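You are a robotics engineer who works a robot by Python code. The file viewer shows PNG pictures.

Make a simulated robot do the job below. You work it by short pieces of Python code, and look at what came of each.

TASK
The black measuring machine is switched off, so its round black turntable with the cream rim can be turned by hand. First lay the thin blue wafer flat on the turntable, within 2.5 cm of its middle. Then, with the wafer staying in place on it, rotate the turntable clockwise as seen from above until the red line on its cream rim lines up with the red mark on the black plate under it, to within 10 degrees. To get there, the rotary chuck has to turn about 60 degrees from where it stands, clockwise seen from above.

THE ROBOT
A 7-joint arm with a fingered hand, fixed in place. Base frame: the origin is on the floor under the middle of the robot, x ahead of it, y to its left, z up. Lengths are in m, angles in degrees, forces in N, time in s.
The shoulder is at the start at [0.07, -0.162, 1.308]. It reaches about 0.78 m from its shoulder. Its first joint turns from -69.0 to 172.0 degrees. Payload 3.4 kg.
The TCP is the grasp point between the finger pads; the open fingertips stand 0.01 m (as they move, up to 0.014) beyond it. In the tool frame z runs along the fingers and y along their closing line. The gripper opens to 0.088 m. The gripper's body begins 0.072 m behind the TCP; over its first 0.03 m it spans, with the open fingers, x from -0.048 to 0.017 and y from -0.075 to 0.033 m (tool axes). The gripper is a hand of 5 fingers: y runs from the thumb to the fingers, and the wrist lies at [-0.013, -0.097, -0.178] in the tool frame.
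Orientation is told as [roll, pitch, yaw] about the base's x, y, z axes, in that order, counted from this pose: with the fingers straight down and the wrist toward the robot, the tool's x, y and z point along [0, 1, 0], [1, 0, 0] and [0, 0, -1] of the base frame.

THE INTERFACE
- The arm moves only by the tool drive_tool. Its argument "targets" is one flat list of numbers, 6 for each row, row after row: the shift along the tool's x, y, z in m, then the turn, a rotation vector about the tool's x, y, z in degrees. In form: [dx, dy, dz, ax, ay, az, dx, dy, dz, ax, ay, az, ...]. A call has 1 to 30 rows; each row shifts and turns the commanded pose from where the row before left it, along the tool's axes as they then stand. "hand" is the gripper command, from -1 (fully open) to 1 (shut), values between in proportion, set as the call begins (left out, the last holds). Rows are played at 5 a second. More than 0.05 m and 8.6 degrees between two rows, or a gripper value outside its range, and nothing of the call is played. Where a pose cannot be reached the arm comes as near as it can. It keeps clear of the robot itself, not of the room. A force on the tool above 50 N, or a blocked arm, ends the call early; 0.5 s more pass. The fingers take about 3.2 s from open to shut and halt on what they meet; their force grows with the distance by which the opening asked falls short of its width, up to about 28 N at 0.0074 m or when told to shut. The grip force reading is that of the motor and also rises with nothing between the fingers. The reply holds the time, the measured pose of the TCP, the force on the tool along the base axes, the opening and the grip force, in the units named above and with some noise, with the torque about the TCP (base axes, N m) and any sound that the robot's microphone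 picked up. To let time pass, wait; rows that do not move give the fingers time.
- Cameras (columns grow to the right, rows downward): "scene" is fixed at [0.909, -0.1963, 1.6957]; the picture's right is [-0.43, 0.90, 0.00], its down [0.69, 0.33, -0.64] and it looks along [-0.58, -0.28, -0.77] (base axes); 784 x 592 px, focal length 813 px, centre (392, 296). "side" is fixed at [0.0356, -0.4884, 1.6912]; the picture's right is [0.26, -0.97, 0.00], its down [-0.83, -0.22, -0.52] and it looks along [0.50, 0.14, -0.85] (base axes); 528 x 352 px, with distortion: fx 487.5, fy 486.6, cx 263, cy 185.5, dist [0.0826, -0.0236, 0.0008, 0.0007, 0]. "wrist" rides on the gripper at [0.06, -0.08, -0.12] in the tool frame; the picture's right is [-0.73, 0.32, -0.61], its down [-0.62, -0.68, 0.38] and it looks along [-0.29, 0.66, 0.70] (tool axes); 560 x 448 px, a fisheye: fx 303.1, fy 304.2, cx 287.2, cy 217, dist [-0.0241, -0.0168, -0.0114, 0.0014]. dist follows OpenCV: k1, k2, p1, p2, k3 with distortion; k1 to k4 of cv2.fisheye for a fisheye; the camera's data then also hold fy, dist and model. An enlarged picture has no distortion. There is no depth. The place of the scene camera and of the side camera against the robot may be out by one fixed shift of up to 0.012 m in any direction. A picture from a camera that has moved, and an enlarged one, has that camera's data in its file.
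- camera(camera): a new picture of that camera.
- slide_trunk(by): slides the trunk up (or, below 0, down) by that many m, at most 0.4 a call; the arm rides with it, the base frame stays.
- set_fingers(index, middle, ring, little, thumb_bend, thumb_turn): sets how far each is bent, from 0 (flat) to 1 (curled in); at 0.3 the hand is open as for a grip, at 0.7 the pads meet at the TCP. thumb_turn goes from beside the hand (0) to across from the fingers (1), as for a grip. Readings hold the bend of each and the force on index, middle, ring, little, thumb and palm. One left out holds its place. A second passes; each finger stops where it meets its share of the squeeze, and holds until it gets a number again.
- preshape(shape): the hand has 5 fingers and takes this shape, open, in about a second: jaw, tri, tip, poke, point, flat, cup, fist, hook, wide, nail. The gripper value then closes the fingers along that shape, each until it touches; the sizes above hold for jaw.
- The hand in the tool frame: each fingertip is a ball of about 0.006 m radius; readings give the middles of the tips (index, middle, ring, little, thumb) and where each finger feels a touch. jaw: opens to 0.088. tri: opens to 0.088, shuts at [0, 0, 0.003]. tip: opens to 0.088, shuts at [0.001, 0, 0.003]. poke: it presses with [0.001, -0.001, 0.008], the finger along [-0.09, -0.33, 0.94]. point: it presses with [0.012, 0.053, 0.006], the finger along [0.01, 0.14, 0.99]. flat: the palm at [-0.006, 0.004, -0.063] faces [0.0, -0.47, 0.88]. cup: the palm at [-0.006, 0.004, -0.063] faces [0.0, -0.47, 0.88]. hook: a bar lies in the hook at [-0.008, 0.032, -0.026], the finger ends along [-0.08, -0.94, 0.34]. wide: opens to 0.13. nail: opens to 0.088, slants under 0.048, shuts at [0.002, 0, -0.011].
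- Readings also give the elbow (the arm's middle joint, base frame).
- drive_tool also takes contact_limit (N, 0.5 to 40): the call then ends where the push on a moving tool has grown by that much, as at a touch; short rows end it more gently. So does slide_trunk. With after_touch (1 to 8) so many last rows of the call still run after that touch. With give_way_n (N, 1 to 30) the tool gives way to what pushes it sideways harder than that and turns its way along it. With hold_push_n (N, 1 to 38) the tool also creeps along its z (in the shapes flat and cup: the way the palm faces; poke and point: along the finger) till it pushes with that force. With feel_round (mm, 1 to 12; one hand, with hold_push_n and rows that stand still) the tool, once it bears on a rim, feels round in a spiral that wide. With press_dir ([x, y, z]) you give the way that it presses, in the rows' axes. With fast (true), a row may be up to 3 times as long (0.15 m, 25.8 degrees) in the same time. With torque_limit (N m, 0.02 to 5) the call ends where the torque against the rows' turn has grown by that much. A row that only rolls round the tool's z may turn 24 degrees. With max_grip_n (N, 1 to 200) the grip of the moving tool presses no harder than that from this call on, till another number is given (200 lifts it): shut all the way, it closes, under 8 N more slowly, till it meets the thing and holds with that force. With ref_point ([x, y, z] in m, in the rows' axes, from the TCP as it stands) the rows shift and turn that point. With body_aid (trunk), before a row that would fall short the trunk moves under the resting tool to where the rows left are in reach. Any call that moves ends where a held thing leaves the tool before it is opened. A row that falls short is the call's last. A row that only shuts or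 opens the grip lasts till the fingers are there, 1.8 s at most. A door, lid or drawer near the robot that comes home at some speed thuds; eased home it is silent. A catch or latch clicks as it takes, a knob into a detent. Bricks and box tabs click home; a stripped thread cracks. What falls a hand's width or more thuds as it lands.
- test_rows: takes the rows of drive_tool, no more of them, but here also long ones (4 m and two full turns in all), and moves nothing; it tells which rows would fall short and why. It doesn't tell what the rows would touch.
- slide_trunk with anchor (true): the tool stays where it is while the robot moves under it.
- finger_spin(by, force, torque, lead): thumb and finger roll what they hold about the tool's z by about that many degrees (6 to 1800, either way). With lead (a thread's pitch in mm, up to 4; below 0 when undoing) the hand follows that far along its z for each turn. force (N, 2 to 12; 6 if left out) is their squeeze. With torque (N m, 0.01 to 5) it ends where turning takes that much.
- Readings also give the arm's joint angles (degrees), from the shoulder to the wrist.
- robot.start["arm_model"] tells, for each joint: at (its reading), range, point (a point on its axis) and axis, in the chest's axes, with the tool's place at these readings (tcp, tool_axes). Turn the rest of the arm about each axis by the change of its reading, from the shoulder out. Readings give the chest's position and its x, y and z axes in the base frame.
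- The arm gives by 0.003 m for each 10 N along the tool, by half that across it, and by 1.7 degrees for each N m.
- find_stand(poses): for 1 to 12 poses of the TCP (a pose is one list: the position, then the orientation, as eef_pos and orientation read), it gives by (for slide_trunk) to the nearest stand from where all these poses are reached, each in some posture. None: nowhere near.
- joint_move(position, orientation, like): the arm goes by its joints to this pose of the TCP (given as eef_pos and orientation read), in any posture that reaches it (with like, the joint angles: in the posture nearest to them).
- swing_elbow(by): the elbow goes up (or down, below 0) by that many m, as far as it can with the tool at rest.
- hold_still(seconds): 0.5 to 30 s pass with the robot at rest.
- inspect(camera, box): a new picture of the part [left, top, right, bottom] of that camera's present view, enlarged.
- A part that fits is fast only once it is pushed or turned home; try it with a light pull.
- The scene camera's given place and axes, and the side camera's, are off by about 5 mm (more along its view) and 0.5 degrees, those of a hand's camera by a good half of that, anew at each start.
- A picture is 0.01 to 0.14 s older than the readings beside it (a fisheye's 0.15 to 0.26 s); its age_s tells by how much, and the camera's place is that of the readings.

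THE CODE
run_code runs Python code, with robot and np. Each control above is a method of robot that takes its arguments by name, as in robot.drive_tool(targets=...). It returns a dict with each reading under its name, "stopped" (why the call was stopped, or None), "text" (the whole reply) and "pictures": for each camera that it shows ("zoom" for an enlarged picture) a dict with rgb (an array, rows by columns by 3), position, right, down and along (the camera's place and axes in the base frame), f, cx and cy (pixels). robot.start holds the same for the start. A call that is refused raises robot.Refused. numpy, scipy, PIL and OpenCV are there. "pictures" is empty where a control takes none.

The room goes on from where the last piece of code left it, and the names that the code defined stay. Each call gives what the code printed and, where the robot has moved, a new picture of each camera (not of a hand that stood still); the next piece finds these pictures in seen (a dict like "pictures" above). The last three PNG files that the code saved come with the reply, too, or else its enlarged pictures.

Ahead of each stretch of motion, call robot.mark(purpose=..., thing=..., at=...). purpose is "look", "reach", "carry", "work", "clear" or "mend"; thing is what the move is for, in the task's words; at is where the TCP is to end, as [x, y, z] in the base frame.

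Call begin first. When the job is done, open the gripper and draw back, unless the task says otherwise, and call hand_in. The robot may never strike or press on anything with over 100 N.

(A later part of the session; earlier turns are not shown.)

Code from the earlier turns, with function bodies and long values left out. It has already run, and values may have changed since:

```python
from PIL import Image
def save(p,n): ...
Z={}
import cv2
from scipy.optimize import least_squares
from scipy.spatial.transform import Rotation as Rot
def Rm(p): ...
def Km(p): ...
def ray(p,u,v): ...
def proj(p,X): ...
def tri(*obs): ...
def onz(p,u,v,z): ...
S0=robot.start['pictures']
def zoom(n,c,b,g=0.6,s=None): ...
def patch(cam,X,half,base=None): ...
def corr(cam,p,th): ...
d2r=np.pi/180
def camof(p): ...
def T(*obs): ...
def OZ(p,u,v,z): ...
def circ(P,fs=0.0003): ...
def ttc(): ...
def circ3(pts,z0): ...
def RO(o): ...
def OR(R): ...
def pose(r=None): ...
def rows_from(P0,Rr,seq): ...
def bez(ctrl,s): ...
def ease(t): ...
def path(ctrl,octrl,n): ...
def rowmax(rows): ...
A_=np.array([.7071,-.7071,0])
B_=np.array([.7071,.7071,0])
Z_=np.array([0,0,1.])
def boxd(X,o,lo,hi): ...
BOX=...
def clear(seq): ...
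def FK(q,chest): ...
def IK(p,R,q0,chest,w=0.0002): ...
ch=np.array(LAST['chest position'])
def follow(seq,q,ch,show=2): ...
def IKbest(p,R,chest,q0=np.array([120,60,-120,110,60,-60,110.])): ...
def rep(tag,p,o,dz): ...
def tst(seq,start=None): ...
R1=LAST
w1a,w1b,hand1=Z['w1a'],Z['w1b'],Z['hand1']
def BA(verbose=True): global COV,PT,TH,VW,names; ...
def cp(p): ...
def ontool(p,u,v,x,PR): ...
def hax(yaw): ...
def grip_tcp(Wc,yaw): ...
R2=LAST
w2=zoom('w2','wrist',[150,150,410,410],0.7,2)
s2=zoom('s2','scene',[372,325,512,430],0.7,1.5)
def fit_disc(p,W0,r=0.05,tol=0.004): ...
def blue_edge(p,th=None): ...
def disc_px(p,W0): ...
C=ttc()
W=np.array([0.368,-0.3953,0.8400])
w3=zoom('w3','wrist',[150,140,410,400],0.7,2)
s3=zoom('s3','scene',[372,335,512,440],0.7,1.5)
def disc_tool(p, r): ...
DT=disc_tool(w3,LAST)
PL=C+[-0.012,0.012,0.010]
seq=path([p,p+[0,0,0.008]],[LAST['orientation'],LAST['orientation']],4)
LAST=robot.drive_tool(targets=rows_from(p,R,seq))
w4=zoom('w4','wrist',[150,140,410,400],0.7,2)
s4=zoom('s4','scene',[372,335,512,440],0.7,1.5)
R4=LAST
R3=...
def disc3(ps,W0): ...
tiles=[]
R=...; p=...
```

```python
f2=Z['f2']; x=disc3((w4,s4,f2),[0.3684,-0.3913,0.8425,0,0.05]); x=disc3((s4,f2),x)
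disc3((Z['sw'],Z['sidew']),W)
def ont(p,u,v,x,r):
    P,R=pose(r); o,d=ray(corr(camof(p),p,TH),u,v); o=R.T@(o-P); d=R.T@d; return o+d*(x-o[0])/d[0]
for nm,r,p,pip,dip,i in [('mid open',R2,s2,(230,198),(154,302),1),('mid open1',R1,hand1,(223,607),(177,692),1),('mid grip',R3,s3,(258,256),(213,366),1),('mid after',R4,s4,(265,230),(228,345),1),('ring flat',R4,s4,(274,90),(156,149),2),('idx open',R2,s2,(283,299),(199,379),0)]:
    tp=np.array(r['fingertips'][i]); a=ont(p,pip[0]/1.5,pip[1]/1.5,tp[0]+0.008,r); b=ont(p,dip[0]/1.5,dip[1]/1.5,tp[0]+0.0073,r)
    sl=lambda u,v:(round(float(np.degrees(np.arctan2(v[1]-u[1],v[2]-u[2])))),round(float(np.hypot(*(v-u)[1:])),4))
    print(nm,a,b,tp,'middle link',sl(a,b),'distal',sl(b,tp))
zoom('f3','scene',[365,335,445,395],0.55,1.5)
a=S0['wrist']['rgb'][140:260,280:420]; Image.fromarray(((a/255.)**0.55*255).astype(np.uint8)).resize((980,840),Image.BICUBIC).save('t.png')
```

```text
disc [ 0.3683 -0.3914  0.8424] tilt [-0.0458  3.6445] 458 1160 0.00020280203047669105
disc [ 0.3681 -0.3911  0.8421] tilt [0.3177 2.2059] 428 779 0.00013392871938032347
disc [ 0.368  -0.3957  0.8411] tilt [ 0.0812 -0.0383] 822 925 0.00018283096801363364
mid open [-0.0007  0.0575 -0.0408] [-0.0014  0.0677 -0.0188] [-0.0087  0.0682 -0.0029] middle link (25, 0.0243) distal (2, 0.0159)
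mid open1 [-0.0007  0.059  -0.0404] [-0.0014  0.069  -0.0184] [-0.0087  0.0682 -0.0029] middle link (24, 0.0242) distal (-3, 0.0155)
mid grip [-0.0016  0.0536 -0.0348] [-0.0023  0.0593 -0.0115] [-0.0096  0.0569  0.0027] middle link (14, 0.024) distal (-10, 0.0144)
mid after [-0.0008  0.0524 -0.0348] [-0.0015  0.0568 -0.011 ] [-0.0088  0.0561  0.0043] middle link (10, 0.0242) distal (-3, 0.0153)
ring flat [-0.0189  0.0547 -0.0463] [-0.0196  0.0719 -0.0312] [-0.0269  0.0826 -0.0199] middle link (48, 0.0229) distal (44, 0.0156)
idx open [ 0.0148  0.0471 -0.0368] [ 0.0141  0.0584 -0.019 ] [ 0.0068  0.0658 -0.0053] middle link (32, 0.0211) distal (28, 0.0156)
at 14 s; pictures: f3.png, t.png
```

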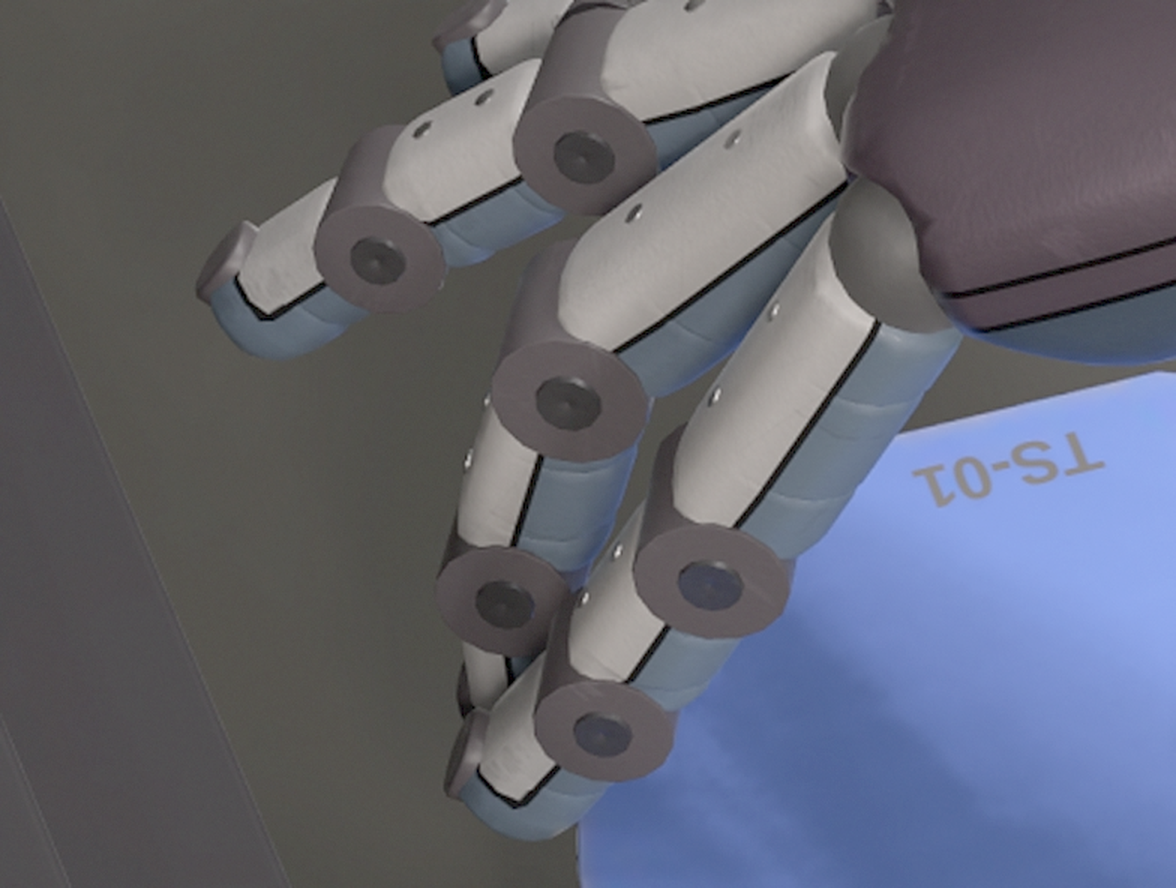

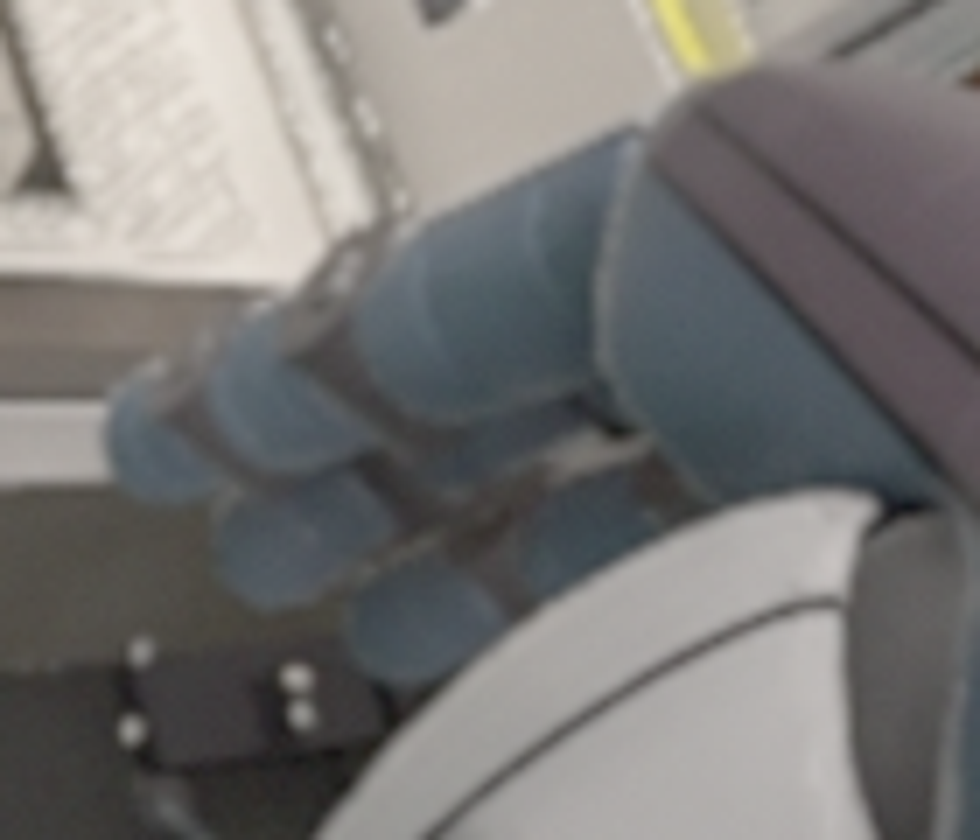

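```python
def RP(head,pitch,roll=0):
    f=np.array([np.cos(head*d2r),np.sin(head*d2r),0]); z=np.cos(pitch*d2r)*f-np.sin(pitch*d2r)*Z_; y=-np.cos(pitch*d2r)*Z_-np.sin(pitch*d2r)*f
    return Rot.from_rotvec(f*roll*d2r).as_matrix()@np.stack([np.cross(y,z),y,z],1)
def FW(head): return np.array([np.cos(head*d2r),np.sin(head*d2r),0])
W=np.array([0.3682,-0.3912,0.8408])
def rep2(tag,p,R,dz=0):
    c=ch+[0,0,dz]; q,e=IKbest(p,R,c,np.array([70,70,-110,110,20,-50,-40.])); J=FK(q,c)[2]; print(tag,np.round(p,3),dz,np.round(q),round(e,4),'elb',np.round(J[3],2),'wr',np.round(J[5],2),'d',round(np.linalg.norm(J[5]-J[1]),3))
for hd in (-25,-45,-60):
    print('heading',hd); f=FW(hd)
    rep2(' pre',W-0.075*f,RP(hd,15)); rep2(' grip',W-0.04*f,RP(hd,15))
    rep2(' up',W-0.04*f+0.015*A_+[0,0,0.15],RP(hd,15)); rep2(' up2',W-0.04*f+0.055*A_+[0,0,0.2],RP(hd,15)); rep2(' up3',W-0.04*f+0.10*A_+0.03*B_+[0,0,0.245],RP(hd,15))
    rep2(' place',C-0.04*f+[0,0,0.017],RP(hd,24)); rep2(' ramp',C-0.06*f+[0,0,0.012],RP(hd,48))
```

```text
heading -25
 pre [ 0.3   -0.36   0.841] 0 [  31.   69. -107.  113.  -20.  -62.  -48.] 0.0 elb [ 0.13 -0.44  1.19] wr [ 0.17 -0.29  0.98] d 0.366
 grip [ 0.332 -0.374  0.841] 0 [  36.   69. -108.  108.  -16.  -57.  -51.] 0.0 elb [ 0.14 -0.44  1.19] wr [ 0.2  -0.3   0.98] d 0.382
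 up [ 0.343 -0.385  0.991] 0 [ 39.  91. -90. 135.   4. -59. -73.] 0.0 elb [ 0.08 -0.47  1.29] wr [ 0.21 -0.31  1.13] d 0.275
 up2 [ 0.371 -0.413  1.041] 0 [ 53.  92. -90. 133.  21. -62. -85.] 0.0186 elb [ 0.08 -0.47  1.3 ] wr [ 0.26 -0.32  1.17] d 0.282
 up3 [ 0.424 -0.424  1.086] 0 [  70.   92.  -90.  127.   39.  -61. -102.] 0.0063 elb [ 0.09 -0.47  1.3 ] wr [ 0.3  -0.34  1.22] d 0.308
 place [ 0.576 -0.51   1.064] 0 [  98.   65. -122.   71.   83.  -44. -141.] 0.0 elb [ 0.22 -0.43  1.32] wr [ 0.47 -0.45  1.23] d 0.499
 ramp [ 0.558 -0.502  1.059] 0 [  95.   53. -120.   45.  110.  -70. -166.] 0.0 elb [ 0.28 -0.39  1.31] wr [ 0.52 -0.47  1.26] d 0.549
heading -45
 pre [ 0.315 -0.338  0.841] 0 [-20.  41. -26. 112. -14. -72. -88.] 0.0 elb [ 0.01 -0.36  1.07] wr [ 0.22 -0.23  0.98] d 0.367
 grip [ 0.34  -0.363  0.841] 0 [  51.   58. -120.  108.    3.  -72.  -37.] 0.0 elb [ 0.2  -0.41  1.18] wr [ 0.25 -0.25  0.98] d 0.383
 up [ 0.351 -0.374  0.991] 0 [  85.   76. -133.  135.   17.  -80.  -52.] 0.0 elb [ 0.16 -0.46  1.28] wr [ 0.26 -0.26  1.13] d 0.276
 up2 [ 0.379 -0.402  1.041] 0 [  99.   83. -132.  134.   28.  -77.  -67.] 0.0 elb [ 0.13 -0.47  1.3 ] wr [ 0.28 -0.29  1.18] d 0.281
 up3 [ 0.432 -0.412  1.086] 0 [ 112.   79. -134.  126.   41.  -76.  -75.] 0.0 elb [ 0.15 -0.46  1.32] wr [ 0.34 -0.3   1.23] d 0.312
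 place [ 0.584 -0.499  1.064] 0 [  89.   59. -107.   68.   69.  -58. -115.] 0.0 elb [ 0.25 -0.41  1.3 ] wr [ 0.51 -0.4   1.23] d 0.506
 ramp [ 0.57  -0.485  1.059] 0 [  97.   45. -130.   40.  118.  -68. -146.] 0.0 elb [ 0.3  -0.37  1.32] wr [ 0.55 -0.44  1.26] d 0.555
heading -60
 pre [ 0.331 -0.326  0.841] 0 [  65.   42. -138.  107.   22.  -80.  -14.] 0.0 elb [ 0.28 -0.36  1.19] wr [ 0.27 -0.19  0.98] d 0.385
 grip [ 0.348 -0.357  0.841] 0 [  64.   48. -134.  104.   21.  -75.  -21.] 0.0 elb [ 0.26 -0.38  1.19] wr [ 0.29 -0.22  0.98] d 0.398
 up [ 0.359 -0.367  0.991] 0 [  98.   60. -147.  129.   33.  -81.  -30.] 0.0039 elb [ 0.24 -0.42  1.31] wr [ 0.3  -0.24  1.13] d 0.299
 up2 [ 0.387 -0.395  1.041] 0 [ 110.   67. -146.  128.   40.  -81.  -45.] 0.0 elb [ 0.21 -0.44  1.33] wr [ 0.32 -0.26  1.18] d 0.303
 up3 [ 0.44  -0.406  1.086] 0 [ 115.   65. -140.  120.   50.  -80.  -56.] 0.0 elb [ 0.21 -0.43  1.35] wr [ 0.38 -0.27  1.23] d 0.338
 place [ 0.592 -0.492  1.064] 0 [  87.   50. -105.   58.   68.  -65. -103.] 0.0 elb [ 0.29 -0.38  1.29] wr [ 0.54 -0.38  1.23] d 0.527
 ramp [ 0.582 -0.475  1.059] 0 [  92.   37. -131.   24.  125.  -73. -137.] 0.0 elb [ 0.33 -0.33  1.3 ] wr [ 0.57 -0.43  1.26] d 0.569
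at 14 s; pictures: none, as the robot has not moved
```

```python
WR=np.array([-0.013,-0.097,-0.178]); AX=np.array([0,0.6023,0.7983])
BOX['table']=(np.array([.257,-.3845,0]),(-0.01,-.3,.5),(.8,.8,.805))
BOX['wafer']=(W*[1,1,0],(-.05,-.05,.8),(.05,.05,.842))
BOX['doorpost']=(np.array([.095,-.567,0]),(-.45,-.035,.8),(.3,0.0,1.13))
HD=-42; f=FW(HD)
p,R=pose(); Rt=RP(HD,17); pt=W-0.105*f+[0,0,0.06]
w0=p+R@WR; w1=pt+Rt@WR
sw=Rot.align_vectors([Rt@AX],[R@AX])[0]; rv=Rot.from_matrix((sw.as_matrix()@R).T@Rt).as_rotvec(degrees=True); roll=rv@AX
if roll>0: roll-=360
print('roll',roll,w0,w1)
def rollpath(n):
    out=[]
    for i in range(1,n+1):
        t=i/n; s=ease(t); s2_=ease(max(0,(t-0.12)/0.88))
        Q=Rot.from_rotvec(sw.as_rotvec()*s2_).as_matrix()@R@Rot.from_rotvec(AX*roll*s2_*d2r).as_matrix()
        w=bez([w0,w0+[0.003,-0.012,0.16],w0+[-0.03,0.02,0.03],w1+[0.02,-0.02,0.04],w1],s); out.append((w-Q@WR,Q))
    return out
seq=rollpath(28); rows=rows_from(p,R,seq); print(rowmax(rows),clear(seq[4:]),tst(seq))
for i in (0,1,2,3,5,8,11,14,17,20,23,27): print(i,seq[i][0],{k:float(v) for k,v in clear(seq[i:i+1]).items()})
rest=[(W-0.075*f,RP(HD,15)),(W-0.04*f,RP(HD,15)),(W-0.04*f+[0,0,0.07],RP(HD,15)),(W-0.04*f+0.015*A_+[0,0,0.15],RP(HD,15)),(W-0.04*f+0.055*A_+[0,0,0.2],RP(HD,15)),(W-0.04*f+0.10*A_+0.03*B_+[0,0,0.245],RP(HD,15)),(C-0.04*f+[0,0,0.017],RP(HD,24)),(C-0.06*f+[0,0,0.012],RP(HD,48))]
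print(tst(rollpath(20)+rest))
q=follow(seq,np.array(LAST['joint angles']),ch,5)
```

```text
roll -214.68476498761717 [ 0.2881 -0.3134  1.0155] [ 0.1934 -0.2164  1.0456]
(np.float64(0.011594245012456372), np.float64(13.380713991632303)) {'post': np.float64(0.046), 'wall': np.float64(0.019), 'plate': np.float64(0.068), 'table': np.float64(0.039), 'wafer': np.float64(0.025), 'doorpost': np.float64(0.216)} every row is in reach
0 [ 0.3672 -0.3932  0.8484] {'post': 0.046, 'wall': 0.021, 'plate': 0.069, 'table': 0.036, 'wafer': 0.001, 'doorpost': 0.229}
1 [ 0.3673 -0.3936  0.8546] {'post': 0.046, 'wall': 0.021, 'plate': 0.068, 'table': 0.042, 'wafer': 0.006, 'doorpost': 0.229}
2 [ 0.3674 -0.3942  0.8639] {'post': 0.047, 'wall': 0.02, 'plate': 0.068, 'table': 0.052, 'wafer': 0.015, 'doorpost': 0.228}
3 [ 0.3671 -0.3947  0.8751] {'post': 0.047, 'wall': 0.02, 'plate': 0.067, 'table': 0.063, 'wafer': 0.027, 'doorpost': 0.228}
5 [ 0.3632 -0.3941  0.8973] {'post': 0.047, 'wall': 0.021, 'plate': 0.068, 'table': 0.086, 'wafer': 0.05, 'doorpost': 0.23}
8 [ 0.347  -0.3885  0.9165] {'post': 0.049, 'wall': 0.02, 'plate': 0.07, 'table': 0.105, 'wafer': 0.072, 'doorpost': 0.244}
11 [ 0.3203 -0.3801  0.9158] {'post': 0.086, 'wall': 0.037, 'plate': 0.085, 'table': 0.101, 'wafer': 0.064, 'doorpost': 0.252}
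14 [ 0.2942 -0.3717  0.9095] {'post': 0.097, 'wall': 0.08, 'plate': 0.128, 'table': 0.076, 'wafer': 0.039, 'doorpost': 0.231}
17 [ 0.2807 -0.3611  0.9086] {'post': 0.088, 'wall': 0.135, 'plate': 0.183, 'table': 0.053, 'wafer': 0.026, 'doorpost': 0.226}
20 [ 0.2808 -0.346   0.9097] {'post': 0.079, 'wall': 0.169, 'plate': 0.219, 'table': 0.043, 'wafer': 0.045, 'doorpost': 0.22}
23 [ 0.2863 -0.3305  0.9061] {'post': 0.097, 'wall': 0.168, 'plate': 0.216, 'table': 0.04, 'wafer': 0.063, 'doorpost': 0.217}
27 [ 0.2902 -0.3209  0.9008] {'post': 0.111, 'wall': 0.172, 'plate': 0.219, 'table': 0.039, 'wafer': 0.07, 'doorpost': 0.222}
would fall short: row 24, 25, 26, 27, 28 (row 24: joint 6, 7 at its end (1 is at the shoulder); short by 0.03 m and 0.0 degrees; another posture of the arm reaches the last pose; with body_aid the robot looks for a place from which the rows are in reach)
0 [ 0.367 -0.393  0.848] [ 14.  -0. -75.] [  55.   68. -114.  105.   14.  -67.  160.] 0.0 elbow [ 0.18 -0.44  1.22]
5 [ 0.363 -0.394  0.897] [ 10.  -1. -70.] [  62.   75. -113.  114.   17.  -70.  147.] 0.0 elbow [ 0.16 -0.45  1.25]
10 [ 0.33  -0.383  0.918] [-14.   1. -36.] [  67.   78. -117.  123.   17.  -74.  106.] 0.0 elbow [ 0.15 -0.46  1.26]
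15 [ 0.288 -0.369  0.909] [-42.  25.  11.] [  77.   70. -138.  128.   11.  -77.   59.] 0.0 elbow [ 0.18 -0.45  1.26]
20 [ 0.281 -0.346  0.91 ] [-46.  59.  61.] [  76.   61. -147.  131.    6.  -81.   10.] 0.0044 elbow [ 0.22 -0.42  1.25]
25 [ 0.289 -0.323  0.902] [ -7.  73. 128.] [  72.   58. -147.  130.    3.  -81.  -23.] 0.0097 elbow [ 0.23 -0.41  1.23]
27 [ 0.29  -0.321  0.901] [  0.  73. 138.] [  72.   57. -147.  130.    3.  -81.  -26.] 0.0099 elbow [ 0.23 -0.41  1.23]
at 14 s; pictures: scene, wrist, side
```

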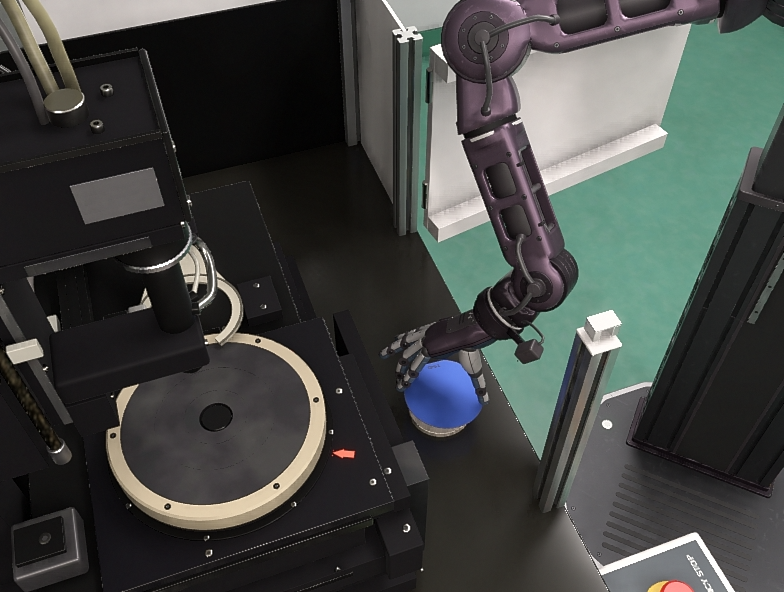

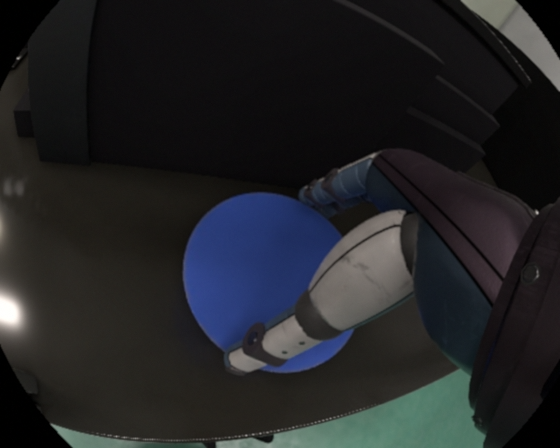

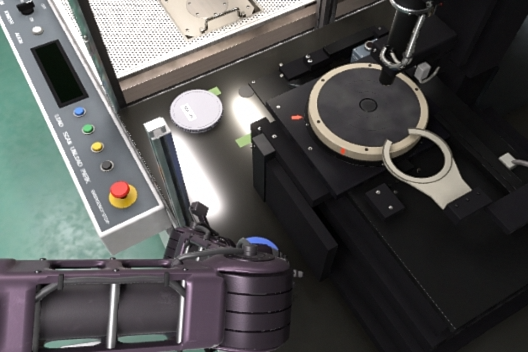

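```python
def mkroll(hd,pit,back=0.10,up=0.055):
    global Rt,pt,w0,w1,sw,roll,p,R
    p,R=pose(); Rt=RP(hd,pit); pt=W-back*FW(hd)+[0,0,up]; w0=p+R@WR; w1=pt+Rt@WR
    sw=Rot.align_vectors([Rt@AX],[R@AX])[0]; roll=Rot.from_matrix((sw.as_matrix()@R).T@Rt).as_rotvec(degrees=True)@AX
    if roll>0: roll-=360
for hd in (-26,-31,-36):
  for pit in (17,25):
    mkroll(hd,pit); f=FW(hd)
    rest=[(W-0.075*f,RP(hd,15)),(W-0.04*f,RP(hd,15)),(W-0.04*f+[0,0,0.07],RP(hd,15)),(W-0.04*f+0.015*A_+[0,0,0.15],RP(-36,15)),(W-0.04*f+0.055*A_+0.01*B_+[0,0,0.2],RP(-38,15)),(W-0.04*f+0.10*A_+0.03*B_+[0,0,0.245],RP(-40,15)),(C-0.04*FW(-42)+[0,0,0.017],RP(-42,24)),(C-0.06*FW(-42)+[0,0,0.012],RP(-42,48))]
    print(hd,pit,{k:float(v) for k,v in clear(rollpath(28)[4:]).items()},tst(rollpath(20)+rest))
```

```text
-26 17 {'post': 0.047, 'wall': 0.018, 'plate': 0.068, 'table': 0.028, 'wafer': 0.02, 'doorpost': 0.16} every row is in reach
-26 25 {'post': 0.047, 'wall': 0.02, 'plate': 0.068, 'table': 0.036, 'wafer': 0.023, 'doorpost': 0.165} every row is in reach
-31 17 {'post': 0.047, 'wall': 0.018, 'plate': 0.068, 'table': 0.031, 'wafer': 0.021, 'doorpost': 0.177} every row is in reach
-31 25 {'post': 0.047, 'wall': 0.02, 'plate': 0.068, 'table': 0.039, 'wafer': 0.024, 'doorpost': 0.181} every row is in reach
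-36 17 {'post': 0.046, 'wall': 0.019, 'plate': 0.068, 'table': 0.032, 'wafer': 0.021, 'doorpost': 0.195} every row is in reach
-36 25 {'post': 0.046, 'wall': 0.02, 'plate': 0.068, 'table': 0.041, 'wafer': 0.024, 'doorpost': 0.197} every row is in reach
at 14 s; pictures: scene, wrist, side
```

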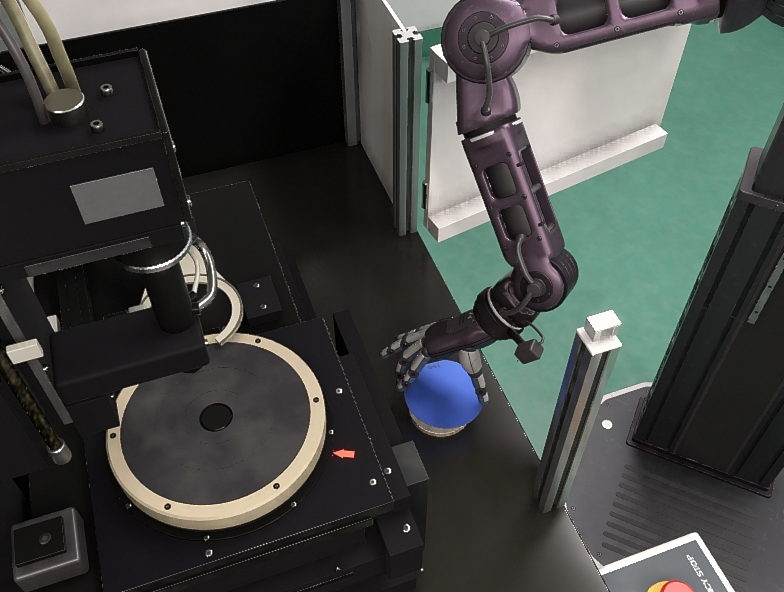

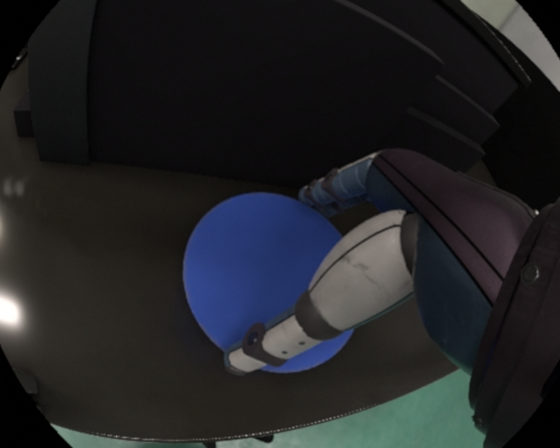

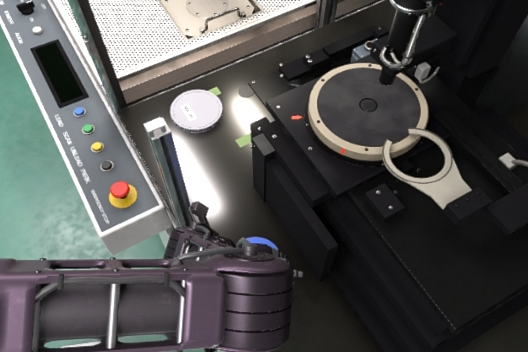

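```python
HD=-31; f=FW(HD); mkroll(HD,22); seq=rollpath(28); rows=rows_from(p,R,seq); t=tst(seq); print(rowmax(rows),t)
if t.startswith('every'):
    robot.mark(purpose='mend',thing='thin blue wafer',at=[float(x) for x in pt])
    LAST=robot.drive_tool(targets=rows,fast=True); print(LAST['text'],pt)
    if LAST['stopped'] is None:
        LAST=robot.preshape(shape='tri'); print(LAST['text'])
w5=zoom('w5','wrist',[190,80,410,300],0.6,2); s5=zoom('s5','scene',[385,270,585,440],0.6,1.5)
```

```text
(np.float64(0.011478589091326163), np.float64(14.000849411914968)) every row is in reach
t: 20.8
eef_pos: [0.2836, -0.3393, 0.8973]
orientation: [0.1, 67.7, 148.8]
ft_force: [0.1, -0.3, 0.8]
wrist_torque: [-0.04, 0.0, 0.0]
opening: 0.0901
grasp_force: 0.1
shape: fingers
bend: [0.25, 0.26, 0.0, 0.0, 0.33, 0.97]
finger forces: [0.0, 0.0, 0.0, 0.1, 0.0, 0.0]
fingertips: [[0.0051, 0.0561, -0.0004], [-0.0088, 0.0561, 0.0043], [-0.0269, 0.0826, -0.0199], [-0.0457, 0.0662, -0.0326], [0.0029, -0.0489, 0.0021]]
joint angles: [53.1, 73.8, -123.6, 130.4, -3.9, -70.4, -50.9]
elbow: [0.1479, -0.4536, 1.2305]
joints allow a turn about the tool's z of: [100.0, -10.0]
trunk travel left (down, up): [-0.794, 0.146]
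chest position: [0.0008, -0.0026, 1.3084]
chest axes: [[1.0, 0.0, 0.0001], [0.0, 1.0, 0.0022], [-0.0001, -0.0022, 1.0]] [ 0.2825 -0.3397  0.8958]
t: 21.7
eef_pos: [0.2837, -0.3393, 0.8974]
orientation: [0.0, 67.7, 148.7]
ft_force: [-0.2, 0.5, 0.2]
wrist_torque: [-0.03, -0.01, 0.02]
opening: 0.0809
grasp_force: 0.0
shape: tri
bend: [0.31, 0.3, 0.92, 0.92, 0.34, 0.97]
finger forces: [0.0, 0.0, 0.0, 0.0, 0.0, 0.0]
fingertips: [[0.0068, 0.0496, 0.002], [-0.0077, 0.0496, 0.0025], [-0.0207, -0.0057, -0.0431], [-0.0296, -0.0071, -0.048], [-0.0003, -0.0495, 0.0011]]
joint angles: [53.1, 73.8, -123.6, 130.4, -3.9, -70.4, -50.8]
elbow: [0.1497, -0.4512, 1.2329]
trunk travel left (down, up): [-0.794, 0.146]
chest position: [0.0008, -0.0026, 1.3084]
chest axes: [[1.0, 0.0, 0.0001], [0.0, 1.0, 0.0022], [-0.0001, -0.0022, 1.0]]
at 22 s; pictures: scene, wrist, side, w5.png, s5.png
```

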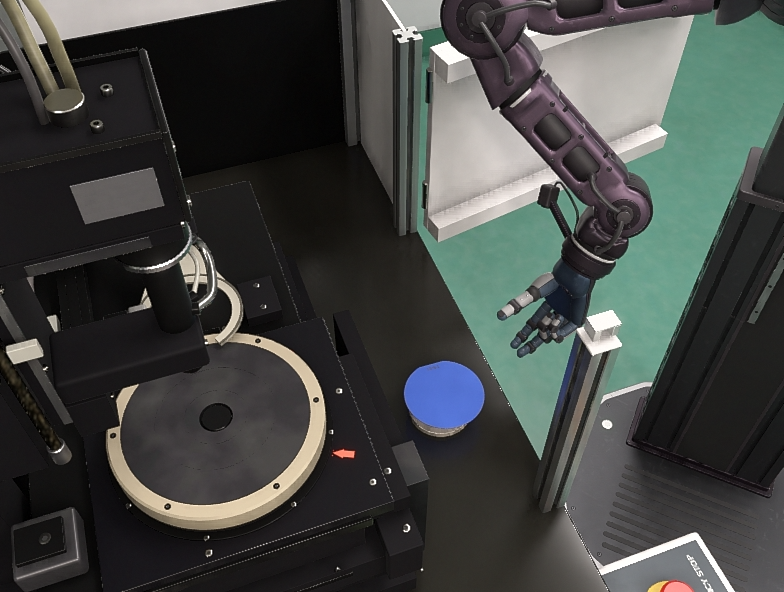

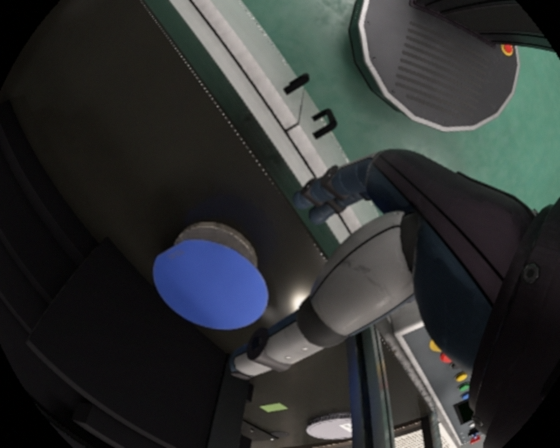

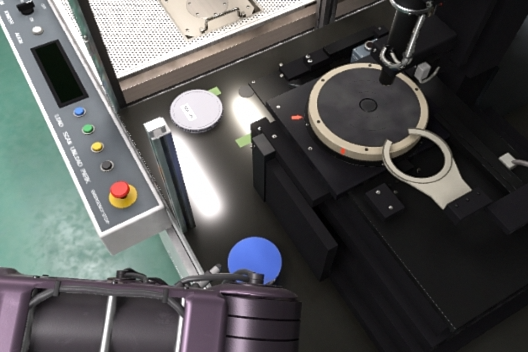

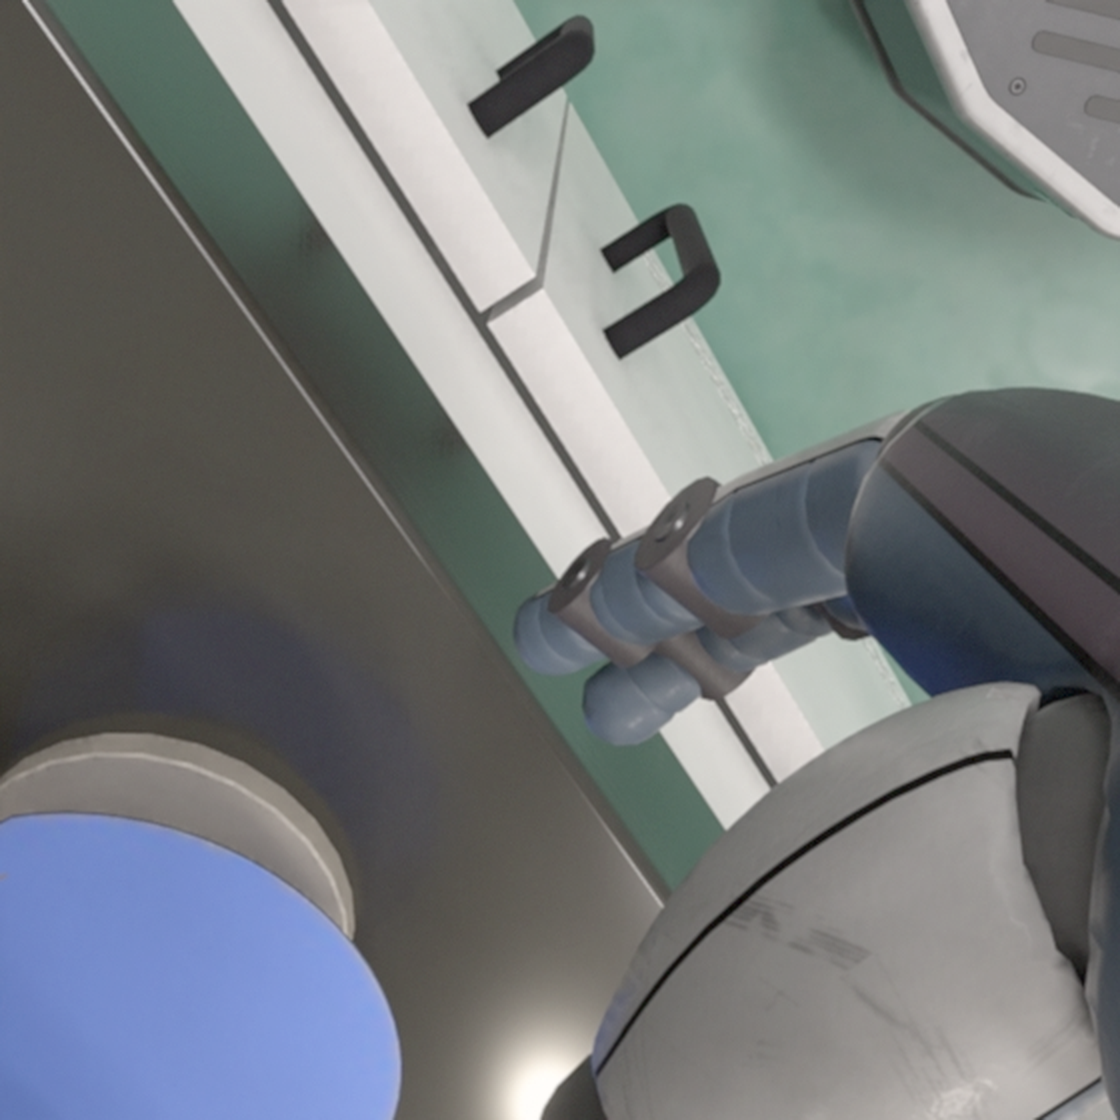

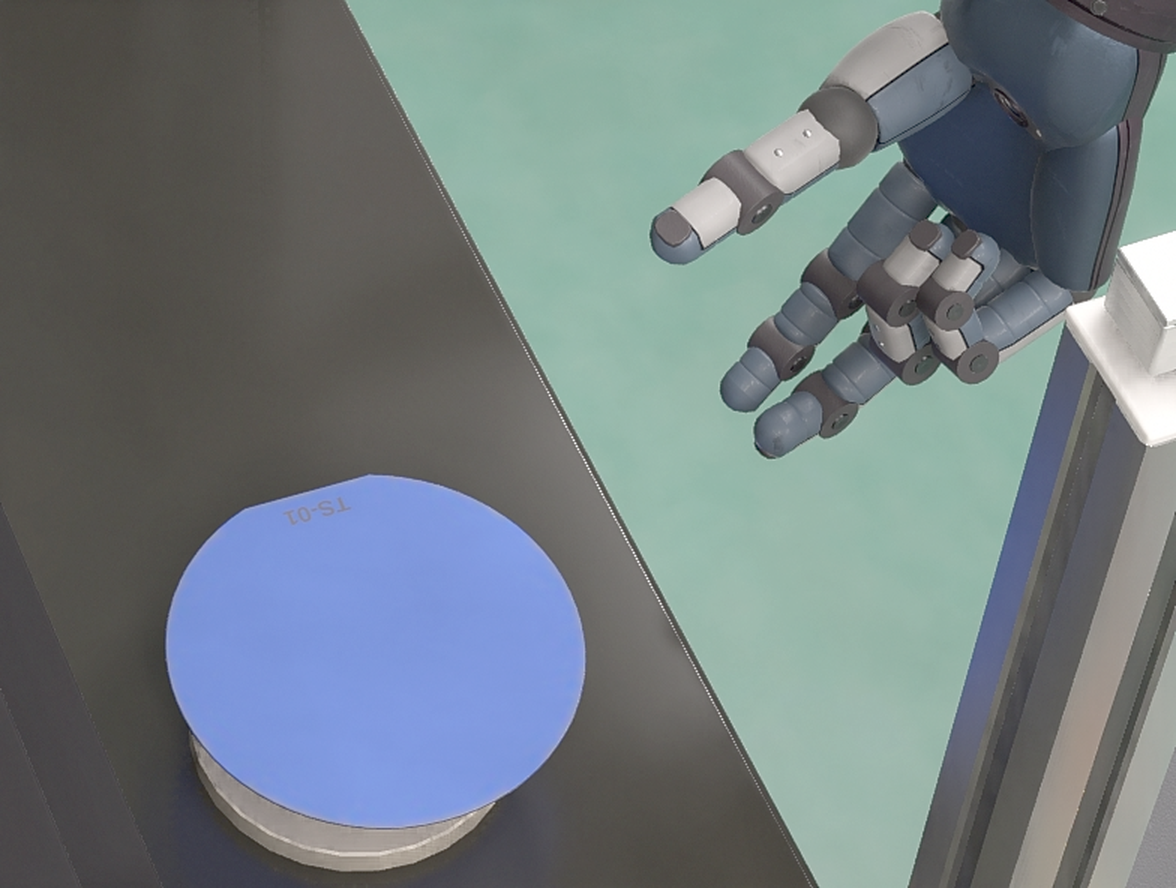

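```python
R5=LAST; CUR=dict(seen)
w5=zoom('w5','wrist',[135,200,285,350],0.6,2); d5=zoom('d5','side',[210,225,298,295],0.6)
x=disc3((s5,d5),W); x2=disc3((s5,d5,w5),W); W=np.r_[x2[:2],0.8408]
print('stand base',circ([OZ(Z['sw'],u,v,0.804) for u,v in [(226,420),(258,470),(300,500),(375,517),(450,511),(520,473),(555,425)]]))
pre=W-0.069*f+[0,0,0.0055]
def pathR(ctrl,Ra,Rb,n,sr=lambda s:s):
    ss=np.linspace(0,1,300); P=np.array([bez(ctrl,s) for s in ss]); rv=Rot.from_matrix(Rb@Ra.T).as_rotvec()
    L=np.r_[0,np.cumsum(np.hypot(np.linalg.norm(np.diff(P,axis=0),axis=1),0.1*np.linalg.norm(rv)*np.diff([sr(s) for s in ss])))]
    out=[]
    for i in range(1,n+1):
        s=np.interp(ease(i/n)*L[-1],L,ss); out.append((bez(ctrl,s),Rot.from_rotvec(rv*sr(s)).as_matrix()@Ra))
    return out
p,R=pose(); seq=pathR([p,pre-0.022*f+[0,0,0.008],pre],R,RP(HD,15),14); t=tst(seq); print(t)
if t.startswith('every'):
    robot.mark(purpose='reach',thing='thin blue wafer',at=[float(v) for v in W-0.043*f+[0,0,0.0055]])
    LAST=robot.drive_tool(targets=rows_from(p,R,seq),hand=0.64,max_grip_n=5); print(LAST['text'],pre)
w6=zoom('w6','wrist',[170,190,350,370],0.6,2); s6=zoom('s6','scene',[430,315,570,420],0.6,1.5)
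```

```text
disc [ 0.3682 -0.3911  0.8412] tilt [ 0.1171 -0.5607] 588 768 0.00021704140444732322
disc [ 0.3683 -0.391   0.8386] tilt [-3.085  -1.0835] 602 1262 0.0002251577811319201
stand base [ 0.3697 -0.3961  0.0411]
every row is in reach
t: 28.9
eef_pos: [0.3106, -0.3549, 0.8463]
orientation: [-0.1, 74.9, 148.8]
ft_force: [0.6, -0.2, -0.1]
wrist_torque: [-0.06, 0.02, -0.02]
opening: 0.0159
grasp_force: 0.2
shape: tri
bend: [0.63, 0.63, 0.95, 0.96, 0.62, 1.0]
finger forces: [0.1, 0.0, 0.0, 0.0, 0.1, 0.0]
fingertips: [[0.0072, 0.0133, 0.0033], [-0.0072, 0.0134, 0.0028], [-0.0212, -0.0066, -0.0464], [-0.0312, -0.0075, -0.0511], [-0.0002, -0.0158, 0.0024]]
joint angles: [43.7, 65.3, -119.1, 114.4, -12.7, -68.8, -43.2]
elbow: [0.1632, -0.4322, 1.1853]
joints allow a turn about the tool's z of: [200.0, -10.0]
trunk travel left (down, up): [-0.794, 0.146]
chest position: [-0.0007, -0.0024, 1.3075]
chest axes: [[1.0, 0.0, 0.0], [0.0, 1.0, 0.0021], [0.0, -0.0021, 1.0]] [ 0.3091 -0.3555  0.8463]
at 29 s; pictures: scene, wrist, side, d5.png, w6.png, s6.png
```

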